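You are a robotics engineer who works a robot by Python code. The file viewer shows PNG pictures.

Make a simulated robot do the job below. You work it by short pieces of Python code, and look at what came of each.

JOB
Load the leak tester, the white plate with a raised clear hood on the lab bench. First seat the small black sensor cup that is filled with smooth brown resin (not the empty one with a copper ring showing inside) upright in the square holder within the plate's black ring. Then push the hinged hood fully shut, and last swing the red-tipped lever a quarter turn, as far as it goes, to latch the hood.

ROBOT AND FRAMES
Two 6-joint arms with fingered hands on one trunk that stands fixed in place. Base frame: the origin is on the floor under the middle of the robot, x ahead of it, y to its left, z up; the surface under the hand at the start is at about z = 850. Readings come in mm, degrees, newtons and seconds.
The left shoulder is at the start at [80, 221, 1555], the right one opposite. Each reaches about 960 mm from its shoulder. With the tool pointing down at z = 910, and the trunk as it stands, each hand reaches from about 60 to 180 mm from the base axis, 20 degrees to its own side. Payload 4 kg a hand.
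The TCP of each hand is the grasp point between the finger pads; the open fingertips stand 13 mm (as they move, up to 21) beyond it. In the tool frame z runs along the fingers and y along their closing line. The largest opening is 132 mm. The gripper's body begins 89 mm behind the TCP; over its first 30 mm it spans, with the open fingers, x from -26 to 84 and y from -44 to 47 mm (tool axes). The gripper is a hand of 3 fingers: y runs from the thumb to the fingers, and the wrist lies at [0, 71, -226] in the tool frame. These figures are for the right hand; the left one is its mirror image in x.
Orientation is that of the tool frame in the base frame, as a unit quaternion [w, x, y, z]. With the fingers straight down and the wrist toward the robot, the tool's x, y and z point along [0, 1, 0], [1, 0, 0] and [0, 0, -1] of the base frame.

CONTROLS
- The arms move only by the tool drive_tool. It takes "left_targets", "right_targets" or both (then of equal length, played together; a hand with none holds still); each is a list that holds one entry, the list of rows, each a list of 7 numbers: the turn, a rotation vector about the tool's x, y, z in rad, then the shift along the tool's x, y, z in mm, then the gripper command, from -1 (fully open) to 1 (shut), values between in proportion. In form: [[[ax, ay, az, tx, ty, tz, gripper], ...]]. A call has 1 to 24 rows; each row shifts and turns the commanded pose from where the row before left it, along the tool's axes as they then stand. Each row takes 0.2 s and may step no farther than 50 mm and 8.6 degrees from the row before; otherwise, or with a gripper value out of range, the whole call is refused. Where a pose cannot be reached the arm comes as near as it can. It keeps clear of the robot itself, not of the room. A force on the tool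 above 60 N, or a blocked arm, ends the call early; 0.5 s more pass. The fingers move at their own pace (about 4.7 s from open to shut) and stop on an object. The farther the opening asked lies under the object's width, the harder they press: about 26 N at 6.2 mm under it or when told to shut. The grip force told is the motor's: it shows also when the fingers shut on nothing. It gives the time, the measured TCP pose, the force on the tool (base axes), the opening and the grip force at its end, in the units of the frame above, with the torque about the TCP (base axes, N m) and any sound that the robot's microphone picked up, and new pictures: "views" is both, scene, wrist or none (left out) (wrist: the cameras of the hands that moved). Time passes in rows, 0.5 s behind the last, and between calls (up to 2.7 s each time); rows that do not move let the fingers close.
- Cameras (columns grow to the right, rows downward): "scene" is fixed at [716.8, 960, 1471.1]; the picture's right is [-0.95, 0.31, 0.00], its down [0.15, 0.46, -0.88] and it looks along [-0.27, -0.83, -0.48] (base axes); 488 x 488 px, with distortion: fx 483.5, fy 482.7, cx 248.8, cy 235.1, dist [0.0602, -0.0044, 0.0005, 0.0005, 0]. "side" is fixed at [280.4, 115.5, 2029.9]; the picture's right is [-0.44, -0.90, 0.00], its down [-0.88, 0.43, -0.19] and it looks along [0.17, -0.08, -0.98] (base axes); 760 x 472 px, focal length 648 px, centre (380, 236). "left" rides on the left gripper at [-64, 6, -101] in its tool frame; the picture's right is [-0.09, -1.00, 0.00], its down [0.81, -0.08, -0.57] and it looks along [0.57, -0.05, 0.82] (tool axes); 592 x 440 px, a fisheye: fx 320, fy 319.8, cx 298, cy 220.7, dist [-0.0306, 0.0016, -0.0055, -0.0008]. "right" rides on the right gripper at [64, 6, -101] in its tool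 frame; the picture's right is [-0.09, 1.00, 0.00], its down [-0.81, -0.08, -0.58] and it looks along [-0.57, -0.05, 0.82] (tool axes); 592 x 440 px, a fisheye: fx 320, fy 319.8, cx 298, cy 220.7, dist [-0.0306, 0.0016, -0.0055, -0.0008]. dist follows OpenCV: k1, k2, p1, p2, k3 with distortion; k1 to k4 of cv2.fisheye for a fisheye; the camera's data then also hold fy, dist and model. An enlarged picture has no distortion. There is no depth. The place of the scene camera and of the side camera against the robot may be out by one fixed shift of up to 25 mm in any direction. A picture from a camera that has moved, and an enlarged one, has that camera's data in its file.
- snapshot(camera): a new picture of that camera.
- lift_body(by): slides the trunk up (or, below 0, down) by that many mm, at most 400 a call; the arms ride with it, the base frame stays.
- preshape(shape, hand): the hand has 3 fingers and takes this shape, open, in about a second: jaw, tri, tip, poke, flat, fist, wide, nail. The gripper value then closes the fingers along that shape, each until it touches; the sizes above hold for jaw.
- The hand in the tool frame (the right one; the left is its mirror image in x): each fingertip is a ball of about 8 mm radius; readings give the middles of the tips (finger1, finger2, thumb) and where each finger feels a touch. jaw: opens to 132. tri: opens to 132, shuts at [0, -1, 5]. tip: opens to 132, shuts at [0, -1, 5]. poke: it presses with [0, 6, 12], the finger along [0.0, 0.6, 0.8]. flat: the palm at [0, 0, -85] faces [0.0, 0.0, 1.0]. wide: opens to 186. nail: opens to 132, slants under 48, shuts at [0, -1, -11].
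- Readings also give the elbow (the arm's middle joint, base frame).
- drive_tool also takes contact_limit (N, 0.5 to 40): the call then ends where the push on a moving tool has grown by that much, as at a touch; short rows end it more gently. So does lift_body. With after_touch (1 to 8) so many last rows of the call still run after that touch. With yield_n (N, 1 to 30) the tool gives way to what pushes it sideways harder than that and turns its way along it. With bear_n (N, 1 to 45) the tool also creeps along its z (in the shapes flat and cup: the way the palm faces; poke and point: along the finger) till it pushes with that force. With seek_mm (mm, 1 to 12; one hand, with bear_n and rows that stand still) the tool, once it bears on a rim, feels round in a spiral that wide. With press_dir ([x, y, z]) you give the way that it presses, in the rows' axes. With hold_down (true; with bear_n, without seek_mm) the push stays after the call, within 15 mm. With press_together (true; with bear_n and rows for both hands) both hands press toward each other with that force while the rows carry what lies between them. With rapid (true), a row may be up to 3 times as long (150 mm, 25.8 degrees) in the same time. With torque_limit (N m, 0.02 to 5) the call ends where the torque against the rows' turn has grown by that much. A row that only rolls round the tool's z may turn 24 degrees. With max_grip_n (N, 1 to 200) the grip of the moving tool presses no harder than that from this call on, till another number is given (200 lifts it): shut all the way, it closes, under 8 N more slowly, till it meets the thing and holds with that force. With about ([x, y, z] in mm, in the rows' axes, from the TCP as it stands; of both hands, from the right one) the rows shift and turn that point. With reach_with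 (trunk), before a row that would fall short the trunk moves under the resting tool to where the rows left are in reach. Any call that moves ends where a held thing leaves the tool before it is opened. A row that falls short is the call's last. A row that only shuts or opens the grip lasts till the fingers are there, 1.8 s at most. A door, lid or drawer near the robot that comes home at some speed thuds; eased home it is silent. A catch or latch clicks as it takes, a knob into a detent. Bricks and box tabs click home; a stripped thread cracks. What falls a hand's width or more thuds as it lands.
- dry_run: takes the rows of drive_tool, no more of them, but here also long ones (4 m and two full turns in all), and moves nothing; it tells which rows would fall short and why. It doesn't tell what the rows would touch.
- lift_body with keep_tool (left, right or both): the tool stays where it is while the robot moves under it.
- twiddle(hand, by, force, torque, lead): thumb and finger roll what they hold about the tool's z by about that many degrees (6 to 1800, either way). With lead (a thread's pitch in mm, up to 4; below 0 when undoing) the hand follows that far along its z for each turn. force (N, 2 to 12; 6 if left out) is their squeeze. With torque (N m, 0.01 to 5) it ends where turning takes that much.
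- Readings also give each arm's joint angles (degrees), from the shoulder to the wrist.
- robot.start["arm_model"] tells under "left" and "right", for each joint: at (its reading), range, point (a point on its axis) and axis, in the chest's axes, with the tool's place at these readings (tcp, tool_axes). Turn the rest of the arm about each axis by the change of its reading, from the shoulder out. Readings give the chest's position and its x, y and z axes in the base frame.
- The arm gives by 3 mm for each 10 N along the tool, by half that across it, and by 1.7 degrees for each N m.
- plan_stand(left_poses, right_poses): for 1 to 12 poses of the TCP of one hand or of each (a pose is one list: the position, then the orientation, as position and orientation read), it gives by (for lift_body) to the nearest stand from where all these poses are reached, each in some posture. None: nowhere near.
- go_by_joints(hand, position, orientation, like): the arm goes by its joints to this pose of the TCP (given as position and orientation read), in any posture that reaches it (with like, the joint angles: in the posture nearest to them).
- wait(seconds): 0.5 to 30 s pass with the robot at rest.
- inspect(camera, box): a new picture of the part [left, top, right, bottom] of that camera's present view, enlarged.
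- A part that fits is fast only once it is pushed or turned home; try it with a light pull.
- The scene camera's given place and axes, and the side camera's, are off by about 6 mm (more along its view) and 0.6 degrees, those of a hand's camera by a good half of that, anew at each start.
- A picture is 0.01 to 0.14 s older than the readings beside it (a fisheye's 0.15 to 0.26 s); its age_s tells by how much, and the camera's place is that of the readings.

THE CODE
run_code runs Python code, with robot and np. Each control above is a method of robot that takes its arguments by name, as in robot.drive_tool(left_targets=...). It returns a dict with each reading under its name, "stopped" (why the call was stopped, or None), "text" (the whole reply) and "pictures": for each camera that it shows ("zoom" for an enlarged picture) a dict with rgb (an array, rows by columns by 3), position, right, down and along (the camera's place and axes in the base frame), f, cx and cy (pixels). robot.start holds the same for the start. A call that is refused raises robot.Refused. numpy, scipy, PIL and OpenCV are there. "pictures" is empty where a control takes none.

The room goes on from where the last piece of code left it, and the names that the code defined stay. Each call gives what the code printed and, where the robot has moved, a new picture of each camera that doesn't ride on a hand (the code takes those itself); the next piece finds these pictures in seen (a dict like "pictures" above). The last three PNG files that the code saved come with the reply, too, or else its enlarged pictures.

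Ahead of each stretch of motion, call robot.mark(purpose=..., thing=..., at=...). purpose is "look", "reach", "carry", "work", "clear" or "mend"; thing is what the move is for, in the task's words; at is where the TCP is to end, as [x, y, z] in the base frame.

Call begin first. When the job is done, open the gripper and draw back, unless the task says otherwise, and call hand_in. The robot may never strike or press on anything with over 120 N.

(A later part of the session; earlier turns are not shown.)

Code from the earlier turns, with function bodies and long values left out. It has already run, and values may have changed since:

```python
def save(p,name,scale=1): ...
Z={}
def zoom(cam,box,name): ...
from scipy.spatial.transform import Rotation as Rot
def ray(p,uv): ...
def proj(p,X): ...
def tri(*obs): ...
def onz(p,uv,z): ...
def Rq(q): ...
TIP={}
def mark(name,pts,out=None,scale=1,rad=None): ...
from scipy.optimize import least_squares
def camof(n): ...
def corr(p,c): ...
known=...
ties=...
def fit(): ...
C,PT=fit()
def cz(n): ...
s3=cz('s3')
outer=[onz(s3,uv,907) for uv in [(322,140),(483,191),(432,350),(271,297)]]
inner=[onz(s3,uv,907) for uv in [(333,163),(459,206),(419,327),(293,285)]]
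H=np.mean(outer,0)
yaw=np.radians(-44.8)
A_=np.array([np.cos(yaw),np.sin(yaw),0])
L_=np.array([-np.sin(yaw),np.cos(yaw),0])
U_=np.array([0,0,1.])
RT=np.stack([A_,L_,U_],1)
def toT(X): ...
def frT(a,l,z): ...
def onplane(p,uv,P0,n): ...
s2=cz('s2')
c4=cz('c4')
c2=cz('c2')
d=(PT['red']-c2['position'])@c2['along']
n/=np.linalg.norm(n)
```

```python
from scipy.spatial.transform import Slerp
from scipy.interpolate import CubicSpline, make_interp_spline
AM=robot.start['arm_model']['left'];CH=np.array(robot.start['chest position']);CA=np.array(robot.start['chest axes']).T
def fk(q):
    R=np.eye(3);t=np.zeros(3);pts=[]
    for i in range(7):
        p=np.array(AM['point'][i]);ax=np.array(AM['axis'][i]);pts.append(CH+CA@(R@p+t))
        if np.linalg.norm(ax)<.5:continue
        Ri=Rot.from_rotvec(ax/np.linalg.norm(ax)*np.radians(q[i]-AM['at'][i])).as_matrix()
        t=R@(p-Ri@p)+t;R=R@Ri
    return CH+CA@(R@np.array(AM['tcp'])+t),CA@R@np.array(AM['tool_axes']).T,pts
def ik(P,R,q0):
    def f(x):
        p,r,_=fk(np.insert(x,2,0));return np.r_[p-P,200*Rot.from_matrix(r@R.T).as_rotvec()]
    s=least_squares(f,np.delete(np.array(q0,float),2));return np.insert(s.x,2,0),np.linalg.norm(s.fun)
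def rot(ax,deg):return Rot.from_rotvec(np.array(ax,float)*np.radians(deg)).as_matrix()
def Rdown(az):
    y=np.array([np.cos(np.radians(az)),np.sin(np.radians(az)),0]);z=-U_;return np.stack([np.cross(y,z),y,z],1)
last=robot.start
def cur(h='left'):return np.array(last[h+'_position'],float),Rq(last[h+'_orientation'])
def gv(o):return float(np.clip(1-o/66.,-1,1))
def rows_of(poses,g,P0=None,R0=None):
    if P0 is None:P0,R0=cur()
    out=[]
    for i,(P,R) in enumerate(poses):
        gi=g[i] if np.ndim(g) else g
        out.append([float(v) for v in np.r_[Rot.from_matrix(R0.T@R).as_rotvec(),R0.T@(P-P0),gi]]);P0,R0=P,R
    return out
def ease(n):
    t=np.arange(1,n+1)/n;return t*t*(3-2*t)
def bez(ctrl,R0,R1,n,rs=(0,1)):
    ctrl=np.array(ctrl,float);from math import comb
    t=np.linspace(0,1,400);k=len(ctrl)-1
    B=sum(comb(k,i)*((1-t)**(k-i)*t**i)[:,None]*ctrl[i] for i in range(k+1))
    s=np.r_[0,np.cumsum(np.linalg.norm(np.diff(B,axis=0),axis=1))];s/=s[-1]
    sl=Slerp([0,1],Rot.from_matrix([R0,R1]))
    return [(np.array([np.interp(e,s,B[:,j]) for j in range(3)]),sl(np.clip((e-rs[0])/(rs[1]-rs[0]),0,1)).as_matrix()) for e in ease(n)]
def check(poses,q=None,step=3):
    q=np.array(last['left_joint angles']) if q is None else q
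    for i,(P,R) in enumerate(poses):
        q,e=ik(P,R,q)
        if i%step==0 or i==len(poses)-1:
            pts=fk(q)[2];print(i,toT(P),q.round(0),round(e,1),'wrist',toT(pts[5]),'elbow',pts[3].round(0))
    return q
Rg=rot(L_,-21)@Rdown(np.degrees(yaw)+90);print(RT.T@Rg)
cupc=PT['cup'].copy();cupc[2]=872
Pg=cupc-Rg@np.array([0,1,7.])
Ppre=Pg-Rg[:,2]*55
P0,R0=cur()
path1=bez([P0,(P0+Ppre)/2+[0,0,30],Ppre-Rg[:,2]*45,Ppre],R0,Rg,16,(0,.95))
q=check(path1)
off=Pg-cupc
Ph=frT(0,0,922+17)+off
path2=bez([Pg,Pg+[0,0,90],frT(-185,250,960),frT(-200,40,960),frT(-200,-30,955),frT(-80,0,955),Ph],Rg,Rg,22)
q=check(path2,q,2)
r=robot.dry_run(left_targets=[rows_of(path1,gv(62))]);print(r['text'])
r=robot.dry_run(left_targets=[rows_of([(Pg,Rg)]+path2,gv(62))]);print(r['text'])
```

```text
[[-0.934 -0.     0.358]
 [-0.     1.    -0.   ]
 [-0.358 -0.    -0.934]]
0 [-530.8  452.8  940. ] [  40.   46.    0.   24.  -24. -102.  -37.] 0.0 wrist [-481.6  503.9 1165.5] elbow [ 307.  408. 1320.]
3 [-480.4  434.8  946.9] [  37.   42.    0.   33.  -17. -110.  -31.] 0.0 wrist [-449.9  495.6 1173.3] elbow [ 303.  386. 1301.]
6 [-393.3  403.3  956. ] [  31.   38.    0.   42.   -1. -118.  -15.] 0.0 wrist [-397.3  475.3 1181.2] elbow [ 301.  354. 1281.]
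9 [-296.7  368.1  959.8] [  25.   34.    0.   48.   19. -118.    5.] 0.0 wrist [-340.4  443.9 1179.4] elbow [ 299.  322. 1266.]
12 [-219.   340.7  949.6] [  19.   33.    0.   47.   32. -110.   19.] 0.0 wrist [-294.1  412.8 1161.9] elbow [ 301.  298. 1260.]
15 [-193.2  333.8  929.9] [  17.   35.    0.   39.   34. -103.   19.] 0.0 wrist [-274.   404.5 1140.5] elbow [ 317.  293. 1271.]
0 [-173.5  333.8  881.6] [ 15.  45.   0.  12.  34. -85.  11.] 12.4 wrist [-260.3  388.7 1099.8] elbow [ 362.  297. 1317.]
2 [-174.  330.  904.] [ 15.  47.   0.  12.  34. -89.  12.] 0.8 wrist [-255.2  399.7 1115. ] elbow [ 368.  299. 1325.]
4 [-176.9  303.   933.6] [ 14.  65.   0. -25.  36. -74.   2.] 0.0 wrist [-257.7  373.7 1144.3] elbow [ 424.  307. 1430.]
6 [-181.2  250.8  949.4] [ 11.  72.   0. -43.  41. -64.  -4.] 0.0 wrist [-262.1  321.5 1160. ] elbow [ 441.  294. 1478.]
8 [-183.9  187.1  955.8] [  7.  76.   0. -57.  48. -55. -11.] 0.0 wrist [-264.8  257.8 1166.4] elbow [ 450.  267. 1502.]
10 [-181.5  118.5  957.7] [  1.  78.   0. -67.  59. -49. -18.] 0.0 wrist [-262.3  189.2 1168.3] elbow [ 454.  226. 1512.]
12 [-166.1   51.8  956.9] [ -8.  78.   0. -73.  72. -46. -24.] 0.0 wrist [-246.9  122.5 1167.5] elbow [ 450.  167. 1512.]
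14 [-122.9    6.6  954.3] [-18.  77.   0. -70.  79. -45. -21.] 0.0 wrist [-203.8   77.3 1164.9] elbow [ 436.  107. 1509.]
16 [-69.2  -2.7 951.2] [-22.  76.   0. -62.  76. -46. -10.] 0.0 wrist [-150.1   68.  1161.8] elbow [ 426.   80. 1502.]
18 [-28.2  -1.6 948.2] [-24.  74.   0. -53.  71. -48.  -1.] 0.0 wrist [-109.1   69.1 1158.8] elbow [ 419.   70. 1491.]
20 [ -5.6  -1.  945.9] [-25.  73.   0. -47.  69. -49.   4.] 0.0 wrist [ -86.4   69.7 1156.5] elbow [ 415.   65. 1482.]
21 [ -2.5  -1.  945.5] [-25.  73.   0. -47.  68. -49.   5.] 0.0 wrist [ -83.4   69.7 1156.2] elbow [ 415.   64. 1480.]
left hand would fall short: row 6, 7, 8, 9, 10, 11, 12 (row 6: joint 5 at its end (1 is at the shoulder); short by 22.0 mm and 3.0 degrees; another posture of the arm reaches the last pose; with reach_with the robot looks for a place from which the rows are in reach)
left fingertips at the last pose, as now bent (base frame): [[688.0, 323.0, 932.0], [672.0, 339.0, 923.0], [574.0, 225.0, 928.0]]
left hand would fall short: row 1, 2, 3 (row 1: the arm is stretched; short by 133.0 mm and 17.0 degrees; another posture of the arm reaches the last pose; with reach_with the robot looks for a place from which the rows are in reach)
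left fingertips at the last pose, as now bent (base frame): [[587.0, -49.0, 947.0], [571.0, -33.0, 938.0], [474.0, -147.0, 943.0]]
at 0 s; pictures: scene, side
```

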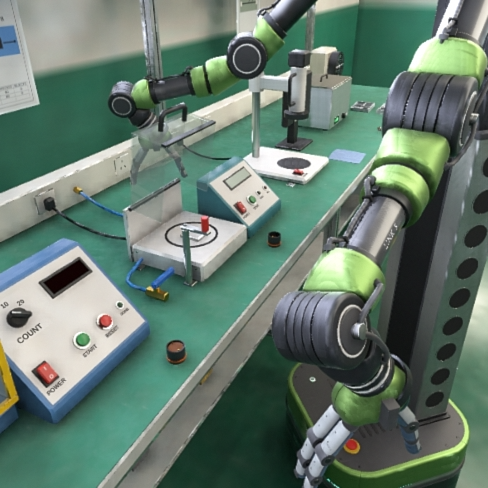

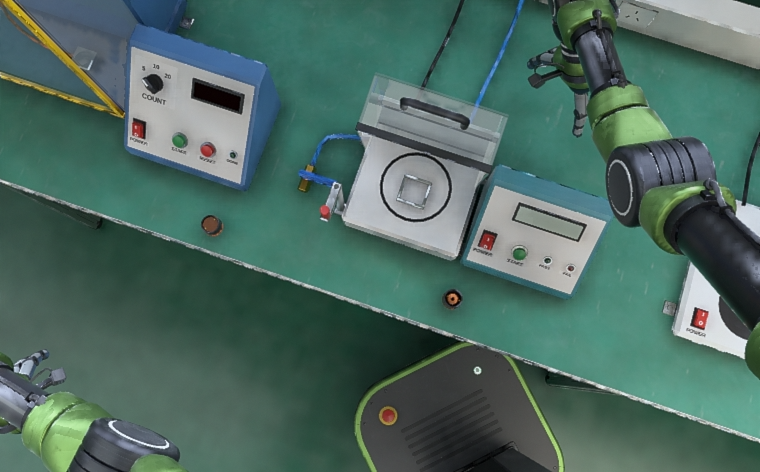

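```python
def ik(P,R,q0):
    def f(x):
        p,r,_=fk(np.insert(x,2,0));return np.r_[p-P,200*Rot.from_matrix(r@R.T).as_rotvec()]
    x0=np.delete(np.array(q0,float),2);x0[2]=max(x0[2],30)
    lo=np.full(6,-400.);lo[2]=12
    s=least_squares(f,x0,bounds=(lo,np.full(6,400.)));return np.insert(s.x,2,0),np.linalg.norm(s.fun)
def Rside(az,t):
    R=Rdown(az);return rot(R[:,1],-t)@R
AZ=np.degrees(yaw)+90
for az in (65,75):
    Rc=Rside(az,21);Pg=cupc-Rc@np.array([0,1,7.]);Ppre=Pg-Rc[:,2]*48
    n=16
    pp=bez([P0,(P0+Ppre)/2+[10,0,0],Ppre-Rc[:,2]*15,Ppre],R0,Rc,n)
    path1=[(p,Rside(az*e,21*min(1,e/0.6))) for (p,_),e in zip(pp,ease(n))]
    print(az);check(path1+[(Pg,Rc)],step=2)
print('holder');check([(frT(0,0,929),Rg),(frT(-170,50,955),Rg),(frT(-170,50,955),Rside(60,21))],step=1)
def Rfwd(t):return rot(L_,-t)@Rdown(np.degrees(yaw))
def hood(ang,r,n,l=0):
    a=np.radians(ang);return frT(108-r*np.cos(a)+n*np.sin(a),l,990.5+r*np.sin(a)+n*np.cos(a))
for t0,t1 in[(50,70),(60,60)]:
    print('hood',t0,t1);check([(hood(a,223.7,-33.7),Rfwd(t1+(t0-t1)*a/80)) for a in range(80,-1,-20)],step=1)
print('lever')
for az,t in[(45,21),(70,21),(45,35),(90,35)]:
    check([(frT(-108,122,1020),Rside(az,t)),(frT(-59,72,1020),Rside(az,t))],step=1)
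for t in (30,45,60):
    check([(frT(-108,122,1020),Rfwd(t)),(frT(-59,72,1020),Rfwd(t))],step=1)
```

```text
65
0 [-530.8  452.9  939.2] [  40.   46.    0.   23.  -24. -101.  -37.] 0.0 wrist [-482.3  504.4 1164.8] elbow [ 308.  410. 1323.]
2 [-502.2  443.7  938.1] [ 38.  51.   0.  12. -18. -99. -31.] 0.5 wrist [-467.5  505.8 1163.7] elbow [ 328.  416. 1351.]
4 [-453.3  427.2  936.6] [  36.   51.    0.   12.   -8. -103.  -23.] 2.2 wrist [-445.9  501.3 1161.4] elbow [ 335.  407. 1349.]
6 [-392.4  405.4  935.2] [  34.   47.    0.   20.    6. -108.  -13.] 0.0 wrist [-422.2  490.2 1153.9] elbow [ 328.  387. 1326.]
8 [-327.9  381.1  934.2] [  31.   37.    0.   36.   22. -112.    1.] 0.0 wrist [-399.2  460.6 1145.1] elbow [ 300.  352. 1279.]
10 [-267.7  357.5  932.9] [  25.   30.    0.   48.   33. -108.   19.] 0.0 wrist [-354.1  421.3 1143.6] elbow [ 280.  315. 1251.]
12 [-219.8  338.3  930.6] [  20.   27.    0.   53.   39. -102.   32.] 0.0 wrist [-315.2  387.7 1141.2] elbow [ 270.  290. 1237.]
14 [-192.2  327.8  925.9] [ 17.  25.   0.  55.  41. -96.  38.] 0.0 wrist [-291.8  368.2 1136.5] elbow [ 267.  277. 1233.]
16 [-173.   333.   878.5] [ 15.  35.   0.  30.  42. -83.  30.] 0.0 wrist [-273.   372.2 1089.2] elbow [ 316.  285. 1268.]
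75
0 [-530.7  452.9  939.2] [  40.   46.    0.   23.  -24. -101.  -37.] 0.0 wrist [-482.4  504.5 1164.8] elbow [ 308.  410. 1323.]
2 [-502.1  443.4  938.1] [  38.   51.    0.   12.  -18. -100.  -30.] 0.6 wrist [-468.4  506.  1163.7] elbow [ 328.  417. 1351.]
4 [-452.9  426.5  936.6] [  36.   51.    0.   12.   -6. -103.  -21.] 1.7 wrist [-448.5  501.5 1161. ] elbow [ 334.  408. 1349.]
6 [-391.8  404.1  935.2] [  34.   43.    0.   26.    9. -111.   -9.] 0.0 wrist [-427.5  486.6 1153.9] elbow [ 316.  381. 1309.]
8 [-327.   379.1  934.2] [  31.   34.    0.   42.   26. -112.    7.] 0.0 wrist [-406.1  450.8 1145.1] elbow [ 284.  345. 1264.]
10 [-266.6  354.8  932.9] [  26.   27.    0.   54.   37. -106.   27.] 0.0 wrist [-360.7  406.5 1143.6] elbow [ 262.  307. 1237.]
12 [-218.4  335.2  930.6] [ 20.  23.   0.  60.  42. -97.  40.] 0.0 wrist [-320.4  368.9 1141.3] elbow [ 249.  281. 1224.]
14 [-190.7  324.6  925.9] [ 16.  21.   0.  61.  44. -91.  47.] 0.0 wrist [-295.6  347.4 1136.5] elbow [ 245.  268. 1220.]
16 [-172.7  332.7  878.5] [ 15.  29.   0.  41.  45. -80.  40.] 0.0 wrist [-278.   353.9 1089.1] elbow [ 285.  275. 1244.]
holder
0 [  0.   0. 929.] [-25.  18.   0.  67.  45. -84.  58.] 0.0 wrist [ -80.8   70.7 1139.6] elbow [ 217.  156. 1210.]
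1 [-170.   50.  955.] [  -8.   -3.    0.   97.   44. -102.   52.] 0.0 wrist [-250.8  120.7 1165.6] elbow [  97.  218. 1179.]
2 [-170.   50.  955.] [-10.  -7.   0. 101.  44. -91.  64.] 0.0 wrist [-266.2   97.7 1165.6] elbow [  71.  222. 1178.]
hood 50 70
0 [  36.     0.  1204.9] [ -33.   21.    0.  108.    2. -119.  -11.] 0.0 wrist [ -91.4   -0.  1404.1] elbow [ 222.  129. 1218.]
1 [ -33.     0.  1167.4] [ -30.    6.    0.  120.    4. -111.  -13.] 0.0 wrist [-177.3   -0.  1354.7] elbow [ 145.  183. 1186.]
2 [ -85.     0.  1108.5] [-27.  -9.   0. 122.   6. -95. -16.] 0.0 wrist [-245.1   -0.  1282.5] elbow [  64.  228. 1179.]
3 [-113.7    0.  1035.3] [-24. -17.   0. 115.   9. -74. -21.] 0.0 wrist [-288.3   -0.  1194.8] elbow [  11.  251. 1186.]
4 [-115.7   -0.   956.8] [-23. -18.   0. 100.  13. -54. -27.] 0.0 wrist [-303.5   -0.  1100.4] elbow [   8.  251. 1187.]
hood 60 60
0 [  36.     0.  1204.9] [ -32.   15.    0.  113.    5. -108.  -11.] 0.0 wrist [-124.1   -0.  1379. ] elbow [ 192.  151. 1202.]
1 [ -33.     0.  1167.4] [ -29.    3.    0.  121.    5. -104.  -13.] 0.0 wrist [-193.1   -0.  1341.4] elbow [ 127.  193. 1182.]
2 [ -85.     0.  1108.5] [-27.  -9.   0. 122.   6. -95. -16.] 0.0 wrist [-245.1   -0.  1282.5] elbow [  64.  228. 1179.]
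3 [-113.7    0.  1035.3] [-25. -15.   0. 116.   7. -82. -20.] 0.0 wrist [-273.8   -0.  1209.4] elbow [  25.  246. 1183.]
4 [-115.7   -0.   956.8] [-25. -15.   0. 102.   7. -69. -21.] 0.0 wrist [-275.7   -0.  1130.8] elbow [  26.  245. 1183.]
lever
0 [-108.  122. 1020.] [  -5.   12.    0.   91.   46. -110.   56.] 0.0 wrist [-188.6  193.  1230.6] elbow [ 192.  210. 1195.]
1 [ -59.   72. 1020.] [ -14.   13.    0.   88.   45. -104.   62.] 0.0 wrist [-139.6  143.  1230.6] elbow [ 199.  190. 1199.]
0 [-108.  122. 1020.] [ -8.   5.   0.  99.  43. -92.  77.] 0.0 wrist [-211.   152.3 1230.6] elbow [ 150.  211. 1185.]
1 [ -59.   72. 1020.] [-17.   7.   0.  96.  41. -86.  83.] 0.0 wrist [-162.   102.3 1230.6] elbow [ 161.  195. 1188.]
0 [-108.  122. 1020.] [  -1.    6.    0.   94.   52. -103.   44.] 0.0 wrist [-237.1  193.2 1204.8] elbow [ 154.  219. 1186.]
1 [ -59.   72. 1020.] [-11.   7.   0.  93.  52. -96.  50.] 0.0 wrist [-188.1  143.2 1204.8] elbow [ 160.  205. 1187.]
0 [-108.  122. 1020.] [-14.  -6.   0. 107.  36. -63.  85.] 0.0 wrist [-249.7   81.  1204.8] elbow [  77.  221. 1178.]
1 [ -59.   72. 1020.] [-24.  -3.   0. 104.  29. -57.  95.] 0.0 wrist [-200.6   31.  1204.8] elbow [  97.  212. 1179.]
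0 [-108.  122. 1020.] [ -15.    9.    0.   97.   -5. -115.  -32.] 0.0 wrist [-159.6  122.  1250.7] elbow [ 176.  194. 1192.]
1 [ -59.   72. 1020.] [ -24.   13.    0.   92.   -4. -114.  -23.] 0.0 wrist [-110.6   72.  1250.7] elbow [ 191.  172. 1198.]
0 [-108.  122. 1020.] [ -11.    2.    0.  103.    3. -100.  -33.] 0.0 wrist [-217.6  122.  1229.5] elbow [ 127.  211. 1181.]
1 [ -59.   72. 1020.] [-21.   4.   0. 100.   2. -99. -24.] 0.0 wrist [-168.5   72.  1229.5] elbow [ 142.  197. 1184.]
0 [-108.  122. 1020.] [ -6.  -5.   0. 104.  12. -83. -38.] 0.0 wrist [-268.1  122.  1194. ] elbow [  84.  220. 1178.]
1 [ -59.   72. 1020.] [-17.  -3.   0. 102.   9. -81. -27.] 0.0 wrist [-219.   72. 1194.] elbow [  97.  215. 1179.]
at 0 s; pictures: none, as the robot has not moved
```

```python
az=65;Rc=Rside(az,21);Pg=cupc-Rc@np.array([0,1,7.]);Ppre=Pg-Rc[:,2]*45
n=16
pp=bez([P0,P0+(Ppre-P0)*.3+[0,0,22],Ppre-Rc[:,2]*12,Ppre],R0,Rc,n)
path1=[(p,Rside(az*e,21*min(1,e/0.55))) for (p,_),e in zip(pp,ease(n))]
check(path1,step=1)
rows=rows_of(path1,np.linspace(gv(124),gv(52),n).clip(-1,gv(60)))
r=robot.dry_run(left_targets=[rows]);print(r['text'])
print(Ppre+np.array(last['left_fingertips'])@Rc.T)
print([toT(onz(cz('side0'),uv,860)) for uv in[(127,152),(245,192),(0,181),(300,284),(700,422)]])
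```

```text
0 [-530.8  452.7  940. ] [  40.   46.    0.   24.  -24. -102.  -37.] 0.0 wrist [-482.5  504.3 1165.6] elbow [ 307.  409. 1321.]
1 [-519.9  448.7  941.4] [  39.   46.    0.   23.  -22. -103.  -35.] 0.0 wrist [-476.9  505.2 1166.9] elbow [ 310.  408. 1324.]
2 [-502.7  442.4  942.9] [  38.   47.    0.   22.  -18. -105.  -33.] 0.0 wrist [-468.8  505.9 1168.1] elbow [ 315.  407. 1328.]
3 [-480.5  434.2  944.2] [  38.   48.    0.   21.  -14. -106.  -29.] 0.0 wrist [-459.1  505.5 1168.6] elbow [ 320.  404. 1330.]
4 [-454.1  424.4  944.9] [  37.   47.    0.   22.   -8. -109.  -24.] 0.0 wrist [-448.7  503.  1167.8] elbow [ 321.  399. 1327.]
5 [-424.7  413.5  944.8] [  35.   45.    0.   25.   -1. -112.  -19.] 0.0 wrist [-438.2  497.4 1165.4] elbow [ 318.  390. 1318.]
6 [-393.3  401.8  944.1] [  34.   42.    0.   29.    7. -114.  -13.] 0.0 wrist [-427.7  488.2 1161.4] elbow [ 312.  379. 1304.]
7 [-360.9  389.7  942.6] [  33.   39.    0.   35.   16. -115.   -6.] 0.0 wrist [-417.3  474.9 1155.8] elbow [ 302.  365. 1288.]
8 [-328.4  377.7  940.6] [  31.   35.    0.   41.   23. -114.    2.] 0.0 wrist [-400.6  457.3 1151.3] elbow [ 292.  348. 1271.]
9 [-297.1  366.1  938.1] [  28.   32.    0.   46.   29. -112.   11.] 0.0 wrist [-377.   437.9 1148.8] elbow [ 283.  329. 1257.]
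10 [-267.7  355.3  935.3] [  25.   30.    0.   49.   33. -109.   19.] 0.0 wrist [-354.1  419.1 1145.9] elbow [ 277.  314. 1248.]
11 [-241.5  345.7  932.2] [  23.   28.    0.   52.   37. -105.   26.] 0.0 wrist [-333.1  401.9 1142.8] elbow [ 273.  300. 1241.]
12 [-219.3  337.8  929. ] [  20.   27.    0.   53.   39. -101.   32.] 0.0 wrist [-314.7  387.2 1139.6] elbow [ 270.  290. 1237.]
13 [-202.3  331.8  925.8] [ 18.  26.   0.  54.  41. -98.  35.] 0.0 wrist [-300.3  375.8 1136.4] elbow [ 269.  282. 1235.]
14 [-191.5  328.3  922.8] [ 17.  26.   0.  53.  41. -96.  38.] 0.0 wrist [-291.   368.7 1133.4] elbow [ 269.  278. 1234.]
15 [-188.2  327.6  920.5] [ 17.  26.   0.  53.  42. -95.  38.] 0.0 wrist [-288.2  366.7 1131.2] elbow [ 269.  277. 1234.]
left hand would fall short: row 8 (row 8: joint 5 at its end (1 is at the shoulder); short by 12.0 mm and 2.0 degrees; another posture of the arm reaches the last pose; with reach_with the robot looks for a place from which the rows are in reach)
left fingertips at the last pose, as now bent (base frame): [[668.0, 333.0, 922.0], [648.0, 343.0, 914.0], [595.0, 203.0, 919.0]]
[[670.346 333.479 920.308]
 [649.984 343.525 911.915]
 [597.834 203.55  916.373]]
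[array([-89.1, 542.2, 860. ]), array([-90.5, 302.1, 860. ]), array([-218.4,  745.8,  860. ]), array([-220.1,  144.9,  860. ]), array([-223.3, -602.5,  860. ])]
at 0 s; pictures: scene, side
```

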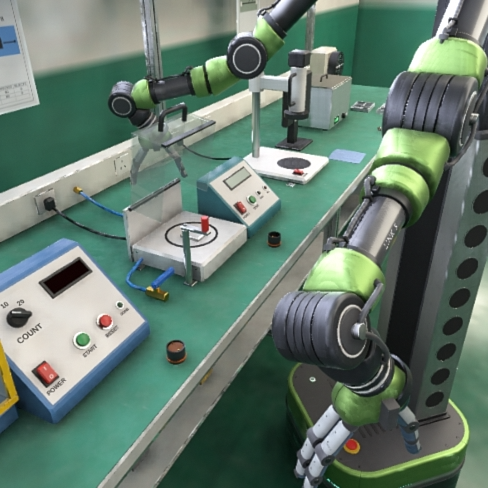

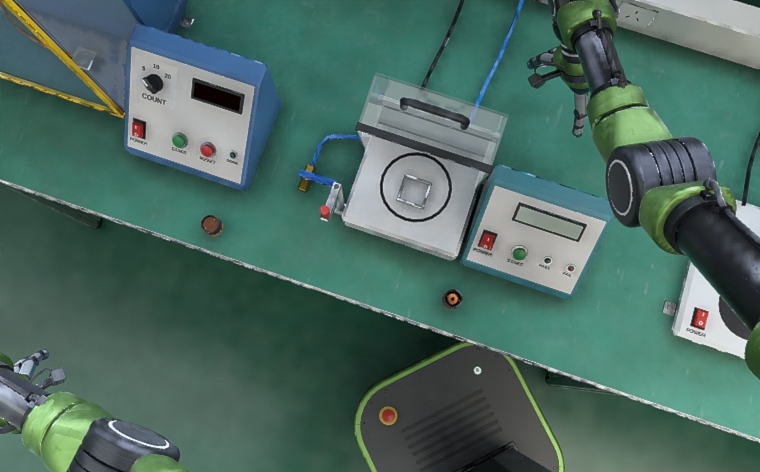

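```python
pp=bez([P0,P0+(Ppre-P0)*.25+[0,0,16],P0+(Ppre-P0)*.6+[12,0,-8],Ppre-Rc[:,2]*10,Ppre],R0,Rc,n)
path1=[(p,Rside(az*e,21*min(1,e/0.55))) for (p,_),e in zip(pp,ease(n))]
check(path1,step=1)
rows=rows_of(path1,np.linspace(gv(124),gv(52),n).clip(-1,gv(60)))
r=robot.dry_run(left_targets=[rows]);print(r['text'])
def go(rows,**kw):
    global last
    r=robot.drive_tool(left_targets=[rows],**kw);last={**last,**r};print(r['text']);print('T',toT(last['left_position']));return r
def snap(name,cam='left',scale=1.5):
    p=robot.snapshot(camera=cam)['pictures'][cam];Z[name]=p;save(p,name+'.png',scale);return p
if 'fall short' not in r['text']:
    robot.mark(purpose='reach',thing='resin-filled sensor cup',at=[float(v) for v in Pg])
    go(rows);print(Ppre);snap('h1')
```

```text
0 [-530.8  452.7  939.9] [  40.   46.    0.   24.  -24. -102.  -37.] 0.0 wrist [-482.5  504.3 1165.5] elbow [ 307.  409. 1321.]
1 [-519.8  448.8  940.9] [  39.   47.    0.   22.  -22. -103.  -35.] 0.0 wrist [-476.9  505.3 1166.4] elbow [ 311.  409. 1325.]
2 [-502.6  442.8  941.6] [  38.   48.    0.   19.  -18. -103.  -32.] 0.0 wrist [-468.6  506.4 1166.8] elbow [ 319.  410. 1333.]
3 [-480.1  435.2  941.6] [  37.   52.    0.   12.  -13. -102.  -28.] 0.2 wrist [-458.8  506.3 1166.1] elbow [ 332.  413. 1352.]
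4 [-453.6  426.3  940.6] [  36.   51.    0.   12.   -7. -103.  -24.] 1.0 wrist [-448.3  503.6 1164.2] elbow [ 334.  409. 1351.]
5 [-424.   416.3  938.8] [  35.   51.    0.   12.   -1. -104.  -19.] 0.9 wrist [-437.6  499.1 1160. ] elbow [ 337.  403. 1349.]
6 [-392.4  405.4  936.5] [  34.   48.    0.   18.    7. -107.  -14.] 0.0 wrist [-426.9  491.8 1153.9] elbow [ 330.  390. 1330.]
7 [-359.9  394.   934. ] [  33.   43.    0.   27.   15. -110.   -8.] 0.0 wrist [-416.4  479.2 1147.2] elbow [ 316.  374. 1305.]
8 [-327.5  382.2  931.6] [  31.   38.    0.   34.   22. -111.    0.] 0.0 wrist [-399.7  461.8 1142.3] elbow [ 303.  354. 1283.]
9 [-296.3  370.4  929.5] [  28.   34.    0.   41.   28. -110.   10.] 0.0 wrist [-376.2  442.2 1140.2] elbow [ 293.  335. 1266.]
10 [-267.1  359.1  927.8] [  25.   31.    0.   46.   33. -107.   18.] 0.0 wrist [-353.5  423.  1138.4] elbow [ 285.  317. 1254.]
11 [-241.1  348.8  926.4] [  23.   29.    0.   49.   36. -104.   25.] 0.0 wrist [-332.7  404.9 1137. ] elbow [ 278.  303. 1246.]
12 [-219.2  339.8  925.3] [  20.   27.    0.   51.   39. -101.   31.] 0.0 wrist [-314.6  389.2 1135.9] elbow [ 273.  292. 1240.]
13 [-202.4  332.8  924. ] [ 18.  26.   0.  53.  41. -98.  35.] 0.0 wrist [-300.4  376.8 1134.7] elbow [ 270.  283. 1236.]
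14 [-191.6  328.5  922.4] [ 17.  26.   0.  53.  41. -96.  38.] 0.0 wrist [-291.1  369.  1133. ] elbow [ 269.  278. 1234.]
15 [-188.2  327.6  920.5] [ 17.  26.   0.  53.  42. -95.  38.] 0.0 wrist [-288.2  366.7 1131.2] elbow [ 269.  277. 1234.]
every row is in reach
left fingertips at the last pose, as now bent (base frame): [[668.0, 333.0, 922.0], [648.0, 343.0, 913.0], [595.0, 203.0, 918.0]]
time_s: 4.6
left_position: [624.6, 272.0, 921.4]
left_orientation: [0.178, 0.215, 0.959, -0.039]
left_contact_force: [0.3, -0.2, 0.0]
left_wrist_torque: [0.01, -0.02, 0.02]
left_opening: 59.1
left_gripper_force: 0.0
left_shape: jaw
left_fingertips: [[-12.0, 37.8, 5.1], [11.9, 37.8, 5.1], [0.4, -39.3, 3.9]]
left_joint angles: [16.7, 24.4, 0.0, 56.0, 41.7, -95.7, 38.8]
left_elbow: [262.7, 276.2, 1229.3]
right_position: [568.7, -397.6, 942.3]
right_orientation: [-0.001, 0.707, 0.707, -0.001]
right_contact_force: [-0.9, 0.9, 0.5]
right_wrist_torque: [0.0, -0.02, 0.02]
right_opening: 132.1
right_gripper_force: 0.1
right_shape: jaw
right_fingertips: [[12.3, 73.9, 4.8], [-11.7, 74.2, 4.8], [-0.2, -75.3, 3.8]]
right_joint angles: [17.7, 37.4, 0.0, 40.3, -12.6, -115.7, -19.3]
right_elbow: [328.4, -297.9, 1281.8]
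left joints allow a turn about the tool's z of: [220.0, -120.0]
trunk travel left (down, up): [-808.0, 32.0]
chest position: [4.7, -1.5, 1553.4]
chest axes: [[1.0, 0.0, -0.0032], [0.0, 1.0, 0.0001], [0.0032, -0.0001, 1.0]]
T [-190.   325.4  921.4]
[627.412 272.291 920.546]
at 5 s; pictures: scene, side, h1.png
```

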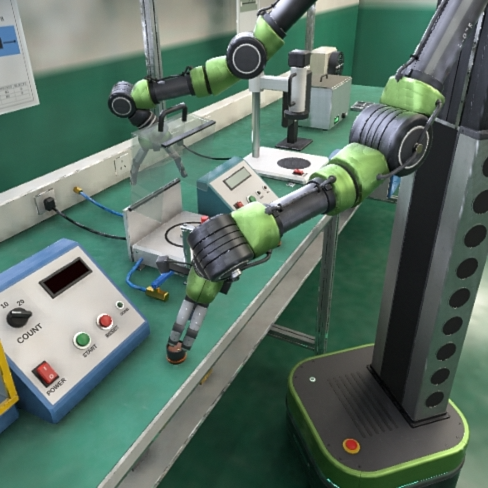

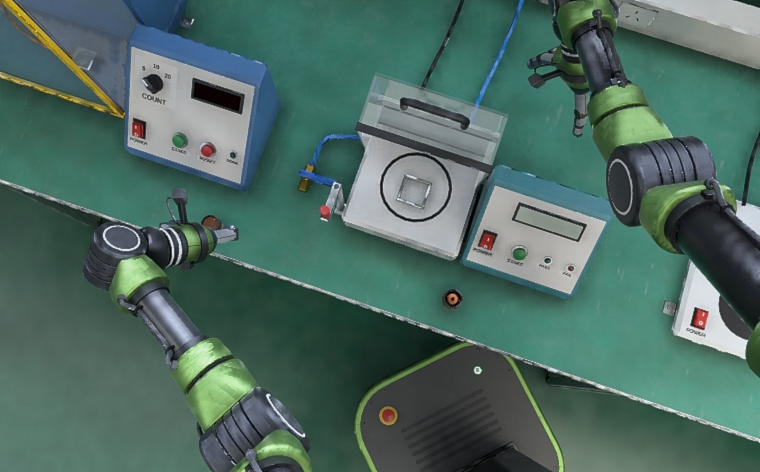

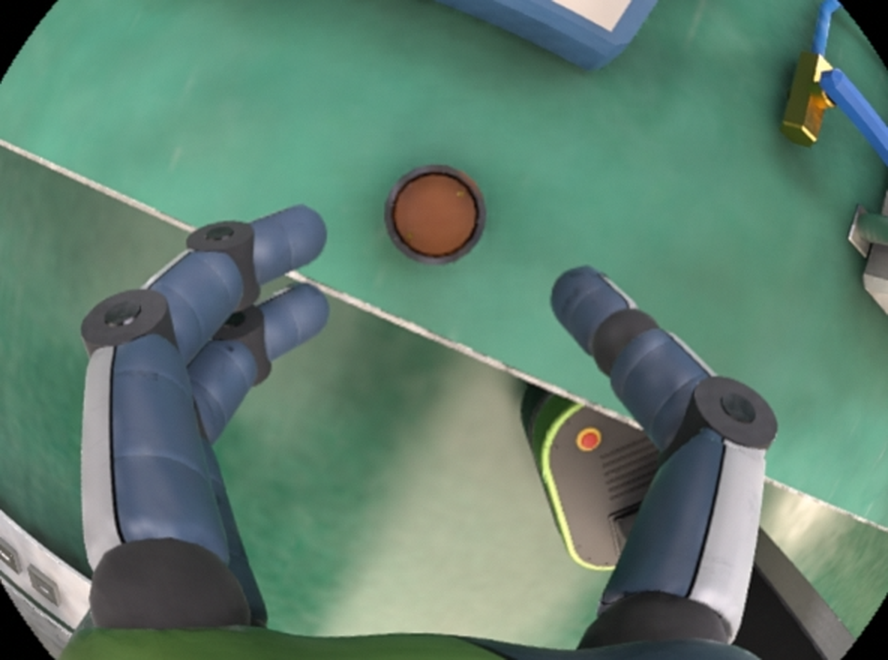

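```python
def tips(h='left'):
    P,R=cur(h);return P+np.array(last[h+'_fingertips'])@R.T
S1=dict(last);T1=tips()
zoom('left',[160,90,430,290],'h1z');mark('h1z',T1,rad=8,scale=1.6)
print(proj('h1z',PT['cup'])*1.6,proj('h1z',T1)*1.6)
zoom('scene',[150,290,230,370],'c10');Z['c10c']=cz('c10');mark('c10c',T1,out='c10.png',rad=8,scale=1.5)
zoom('side',[160,185,250,275],'s10');Z['s10c']=cz('s10');mark('s10c',T1,out='s10.png',rad=8,scale=1.3)
```

```text
h1z (592, 592, 3) {'position': array([ 650.5,  267.5, 1038.7]), 'right': array([-0.347, -0.937,  0.034]), 'down': array([-0.906,  0.344,  0.245]), 'along': array([-0.241,  0.055, -0.969]), 'f': 610.6, 'cx': 303.5, 'cy': 367.3, 'age_s': 0.227}
[[477.522 370.667]] [[183.166 424.227]
 [198.359 588.921]
 [795.637 566.579]]
c10 (488, 488, 3) {'position': array([ 716.8,  960. , 1471.1]), 'right': array([-0.95 ,  0.313,  0.   ]), 'down': array([ 0.151,  0.457, -0.876]), 'along': array([-0.274, -0.833, -0.481]), 'f': 2958.4, 'cx': 602.4, 'cy': -335.0, 'age_s': 0.087}
s10 (472, 760, 3) {'position': array([ 280.4,  115.5, 2029.9]), 'right': array([-0.438, -0.899,  0.   ]), 'down': array([-0.882,  0.43 , -0.192]), 'along': array([ 0.173, -0.084, -0.981]), 'f': 3400.5, 'cx': 1297.8, 'cy': 267.5, 'age_s': 0.114}
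at 5 s; pictures: h1z.png, c10.png, s10.png
```

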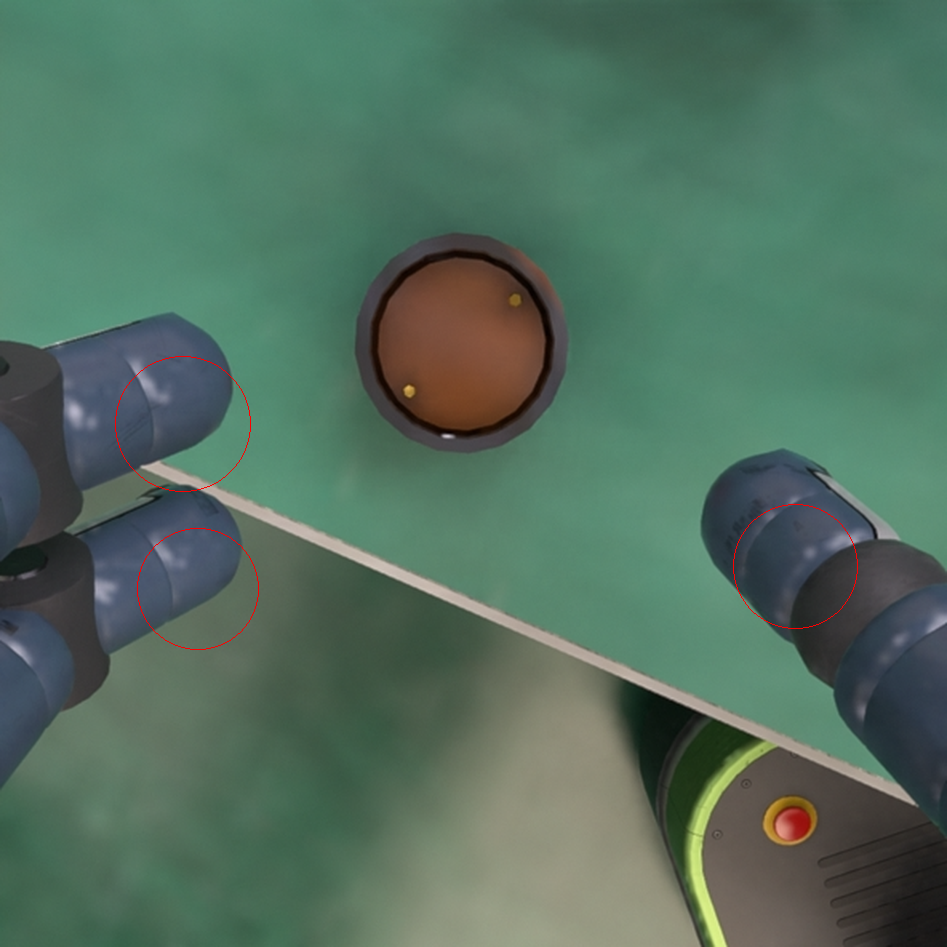

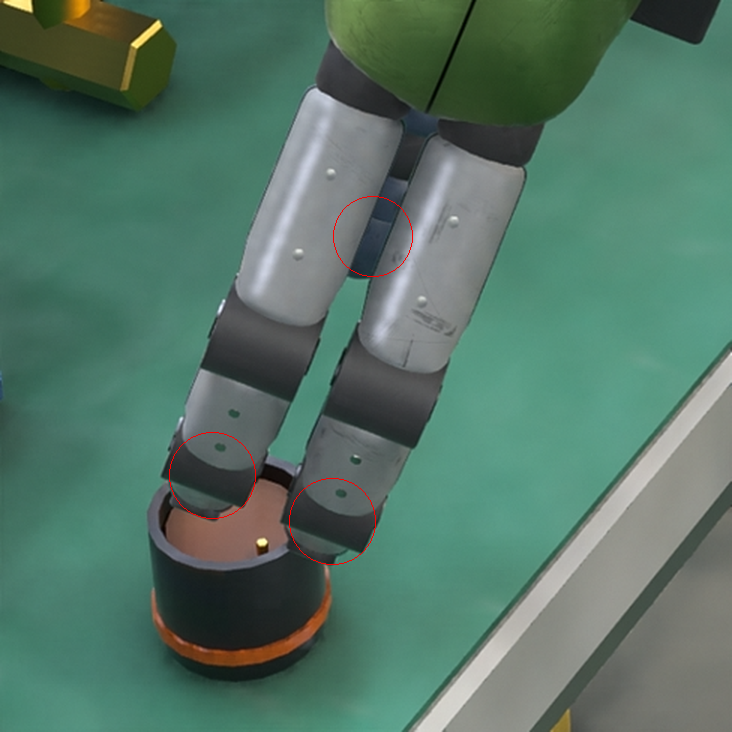

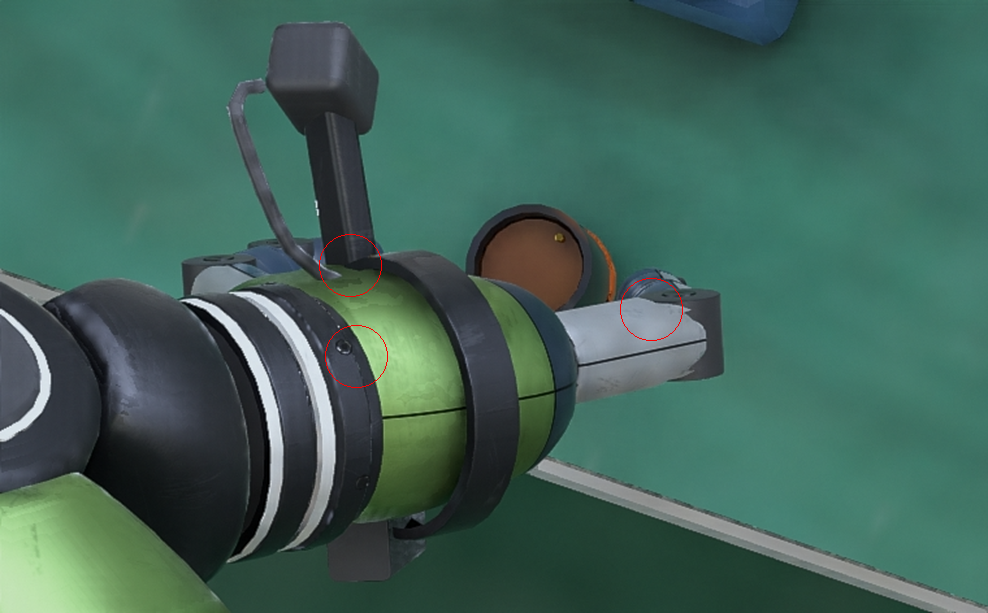

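```python
POSE={'left0':(np.array(robot.start['left_position']),Rq(robot.start['left_orientation'])),'h1z':cur(),'h1':cur()}
def hc(n,c=None):
    c=HC if c is None else c
    R=POSE[n][1];return corr(Z[n],np.r_[R@c[:3],R@c[3:]])
hobs=[('h1z',np.array(uv)/1.6,X,0.6) for uv,X in zip([(166,381),(183,545),(765,514)],T1)]
hobs+=[('left0',np.array(uv)/1.5,X,0.8) for uv,X in zip([(175,229),(190,301),(695,308)],TIP['left'])]
def hfit(obs):
    def res(c):
        r=list(c[:3]/3)+list(c[3:]/.3)
        for n,uv,X,s in obs:
            o,d=ray(hc(n,c),uv);r+=list(np.cross(X-o,d)/s)
        return np.array(r)
    s=least_squares(res,np.zeros(6));print(s.x,s.fun.round(1));return s.x
HC=hfit(hobs)
print(onz(hc('h1z'),(462/1.6,342.5/1.6),880.2),PT['cup'])
print(tri((hc('h1z'),(462/1.6,342.5/1.6)),(cz('c4'),(227,186))))
print('dia',np.linalg.norm(onz(hc('h1z'),(356/1.6,342.5/1.6),880.2)-onz(hc('h1z'),(569/1.6,342.5/1.6),880.2)))
r=robot.dry_run(left_targets=[[[0,0,0,0,0,0,gv(60)]]]);print(r['text'],T1)
print(Rot.from_matrix(cur()[1]@Rc.T).as_rotvec(degrees=True))
```

```text
[ 3.712 -2.984 -4.022 -0.131  0.145  0.141] [ 1.2 -1.  -1.3 -0.4  0.5  0.5  0.5  0.6  0.2  0.3 -0.1 -0.1  1.8 -2.3
  0.1  0.1  0.1  0.1 -0.5  1.2  0.4  0.7  2.8  1.1]
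[643.8 266.1 880.2] [644.724 265.321 880.244]
(array([644.3, 266. , 880.9]), [0.5, 0.5])
dia 34.01249770305027
every row is in reach
left fingertips at the last pose, as now bent (base frame): [[653.0, 300.0, 922.0], [633.0, 310.0, 913.0], [610.0, 236.0, 918.0]] [[652.512 300.629 921.007]
 [632.34  310.161 912.439]
 [608.763 236.025 917.547]]
[ 0.087 -0.049 -0.254]
at 5 s; pictures: scene, side
```

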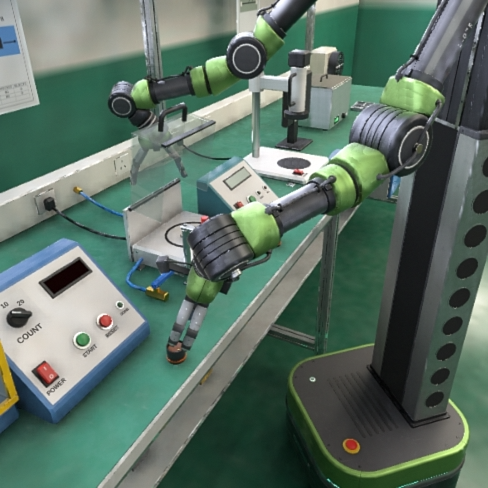

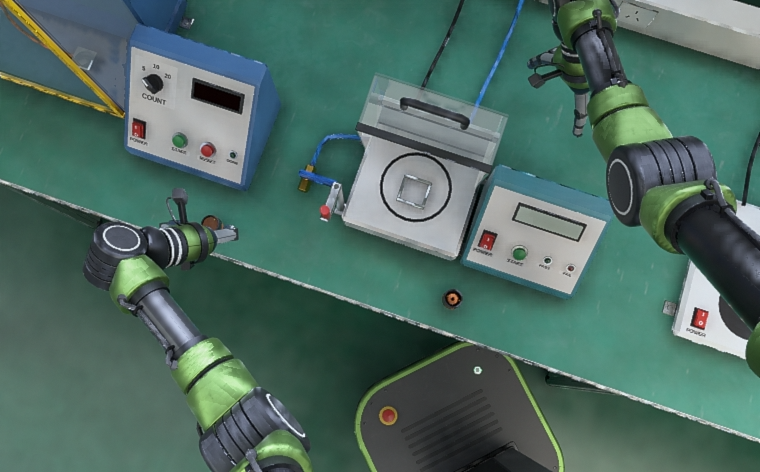

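```python
cupc=np.array([644.3,265.8,872.0]);Pg=cupc-Rc@np.array([0,.8,4.7])
P,R=cur()
path=bez([P,Pg-[0.4,0,0.4]],R,Rc,6)
robot.mark(purpose='reach',thing='resin-filled sensor cup',at=[float(v) for v in Pg])
r=go(rows_of(path,np.linspace(gv(58),gv(48),6)));print(Pg,tips())
if np.linalg.norm(cur()[0]-Pg)<1.8 and not r['stopped']:
    r=go([[0,0,0,0,0,0,1.0]],max_grip_n=12)
snap('h2');POSE['h2']=cur()
zoom('scene',[150,310,210,370],'c11')
```

```text
time_s: 6.5
left_position: [641.9, 265.1, 876.7]
left_orientation: [0.179, 0.212, 0.96, -0.038]
left_contact_force: [1.0, 0.4, -0.4]
left_wrist_torque: [0.0, 0.0, -0.02]
left_opening: 48.4
left_gripper_force: 0.1
left_shape: jaw
left_fingertips: [[-12.0, 31.9, 4.8], [11.5, 32.4, 5.0], [-0.2, -32.2, 4.5]]
left_joint angles: [15.4, 33.2, 0.0, 32.9, 42.2, -84.0, 30.4]
left_elbow: [307.4, 285.4, 1264.9]
right_position: [568.5, -397.6, 942.2]
right_orientation: [-0.001, 0.707, 0.707, -0.001]
right_contact_force: [-0.7, -0.2, 0.3]
right_wrist_torque: [-0.03, 0.0, -0.03]
right_opening: 132.1
right_gripper_force: 0.2
right_shape: jaw
right_fingertips: [[12.3, 73.9, 4.8], [-11.7, 74.2, 4.8], [-0.2, -75.3, 3.8]]
right_joint angles: [17.7, 37.3, 0.0, 40.4, -12.6, -115.8, -19.3]
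right_elbow: [322.3, -296.9, 1278.8]
left joints allow a turn about the tool's z of: [220.0, -110.0]
trunk travel left (down, up): [-808.0, 32.0]
chest position: [4.9, -1.6, 1553.4]
chest axes: [[1.0, 0.0, -0.0033], [0.0, 1.0, 0.0002], [0.0033, -0.0002, 1.0]]
T [-172.8  332.7  876.7]
[642.435 265.787 876.388] [[667.043 288.605 876.632]
 [647.437 298.274 867.992]
 [629.999 235.139 872.479]]
time_s: 8.2
left_position: [641.9, 265.4, 876.6]
left_orientation: [0.179, 0.212, 0.96, -0.038]
left_contact_force: [0.3, 0.6, -0.8]
left_mean force: [-0.02, 0.04, -0.12]
left_wrist_torque: [0.02, -0.02, 0.01]
left_opening: 29.1
left_gripper_force: 11.7
left_shape: jaw
left_fingertips: [[-12.8, 20.2, 4.8], [12.2, 21.2, 5.2], [1.1, -23.3, 2.3]]
left_touch: [[-10.1, 15.1, 4.4], [9.2, 14.8, 6.8], [-0.1, -17.3, 4.7]]
left_joint angles: [15.5, 33.2, 0.0, 32.8, 42.2, -84.0, 30.4]
left_elbow: [307.4, 285.4, 1264.9]
right_position: [568.7, -397.6, 942.3]
right_orientation: [-0.001, 0.707, 0.707, -0.001]
right_contact_force: [-0.6, 0.6, -1.0]
right_mean force: [0.16, -0.15, 0.06]
right_wrist_torque: [0.01, -0.01, -0.02]
right_opening: 132.1
right_gripper_force: 0.1
right_shape: jaw
right_fingertips: [[12.3, 73.9, 4.8], [-11.7, 74.2, 4.8], [-0.2, -75.3, 3.8]]
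right_joint angles: [17.7, 37.3, 0.0, 40.4, -12.6, -115.8, -19.3]
right_elbow: [322.3, -296.9, 1278.8]
left joints allow a turn about the tool's z of: [220.0, -110.0]
trunk travel left (down, up): [-808.0, 32.0]
chest position: [5.0, -1.6, 1553.4]
chest axes: [[1.0, 0.0, -0.0033], [0.0, 1.0, 0.0002], [0.0033, -0.0002, 1.0]]
T [-173.   332.9  876.6]
c11 (488, 488, 3) {'position': array([ 716.8,  960. , 1471.1]), 'right': array([-0.95 ,  0.313,  0.   ]), 'down': array([ 0.151,  0.457, -0.876]), 'along': array([-0.274, -0.833, -0.481]), 'f': 3940.4, 'cx': 802.5, 'cy': -608.3, 'age_s': 0.098}
at 8 s; pictures: scene, side, h2.png, c11.png
```

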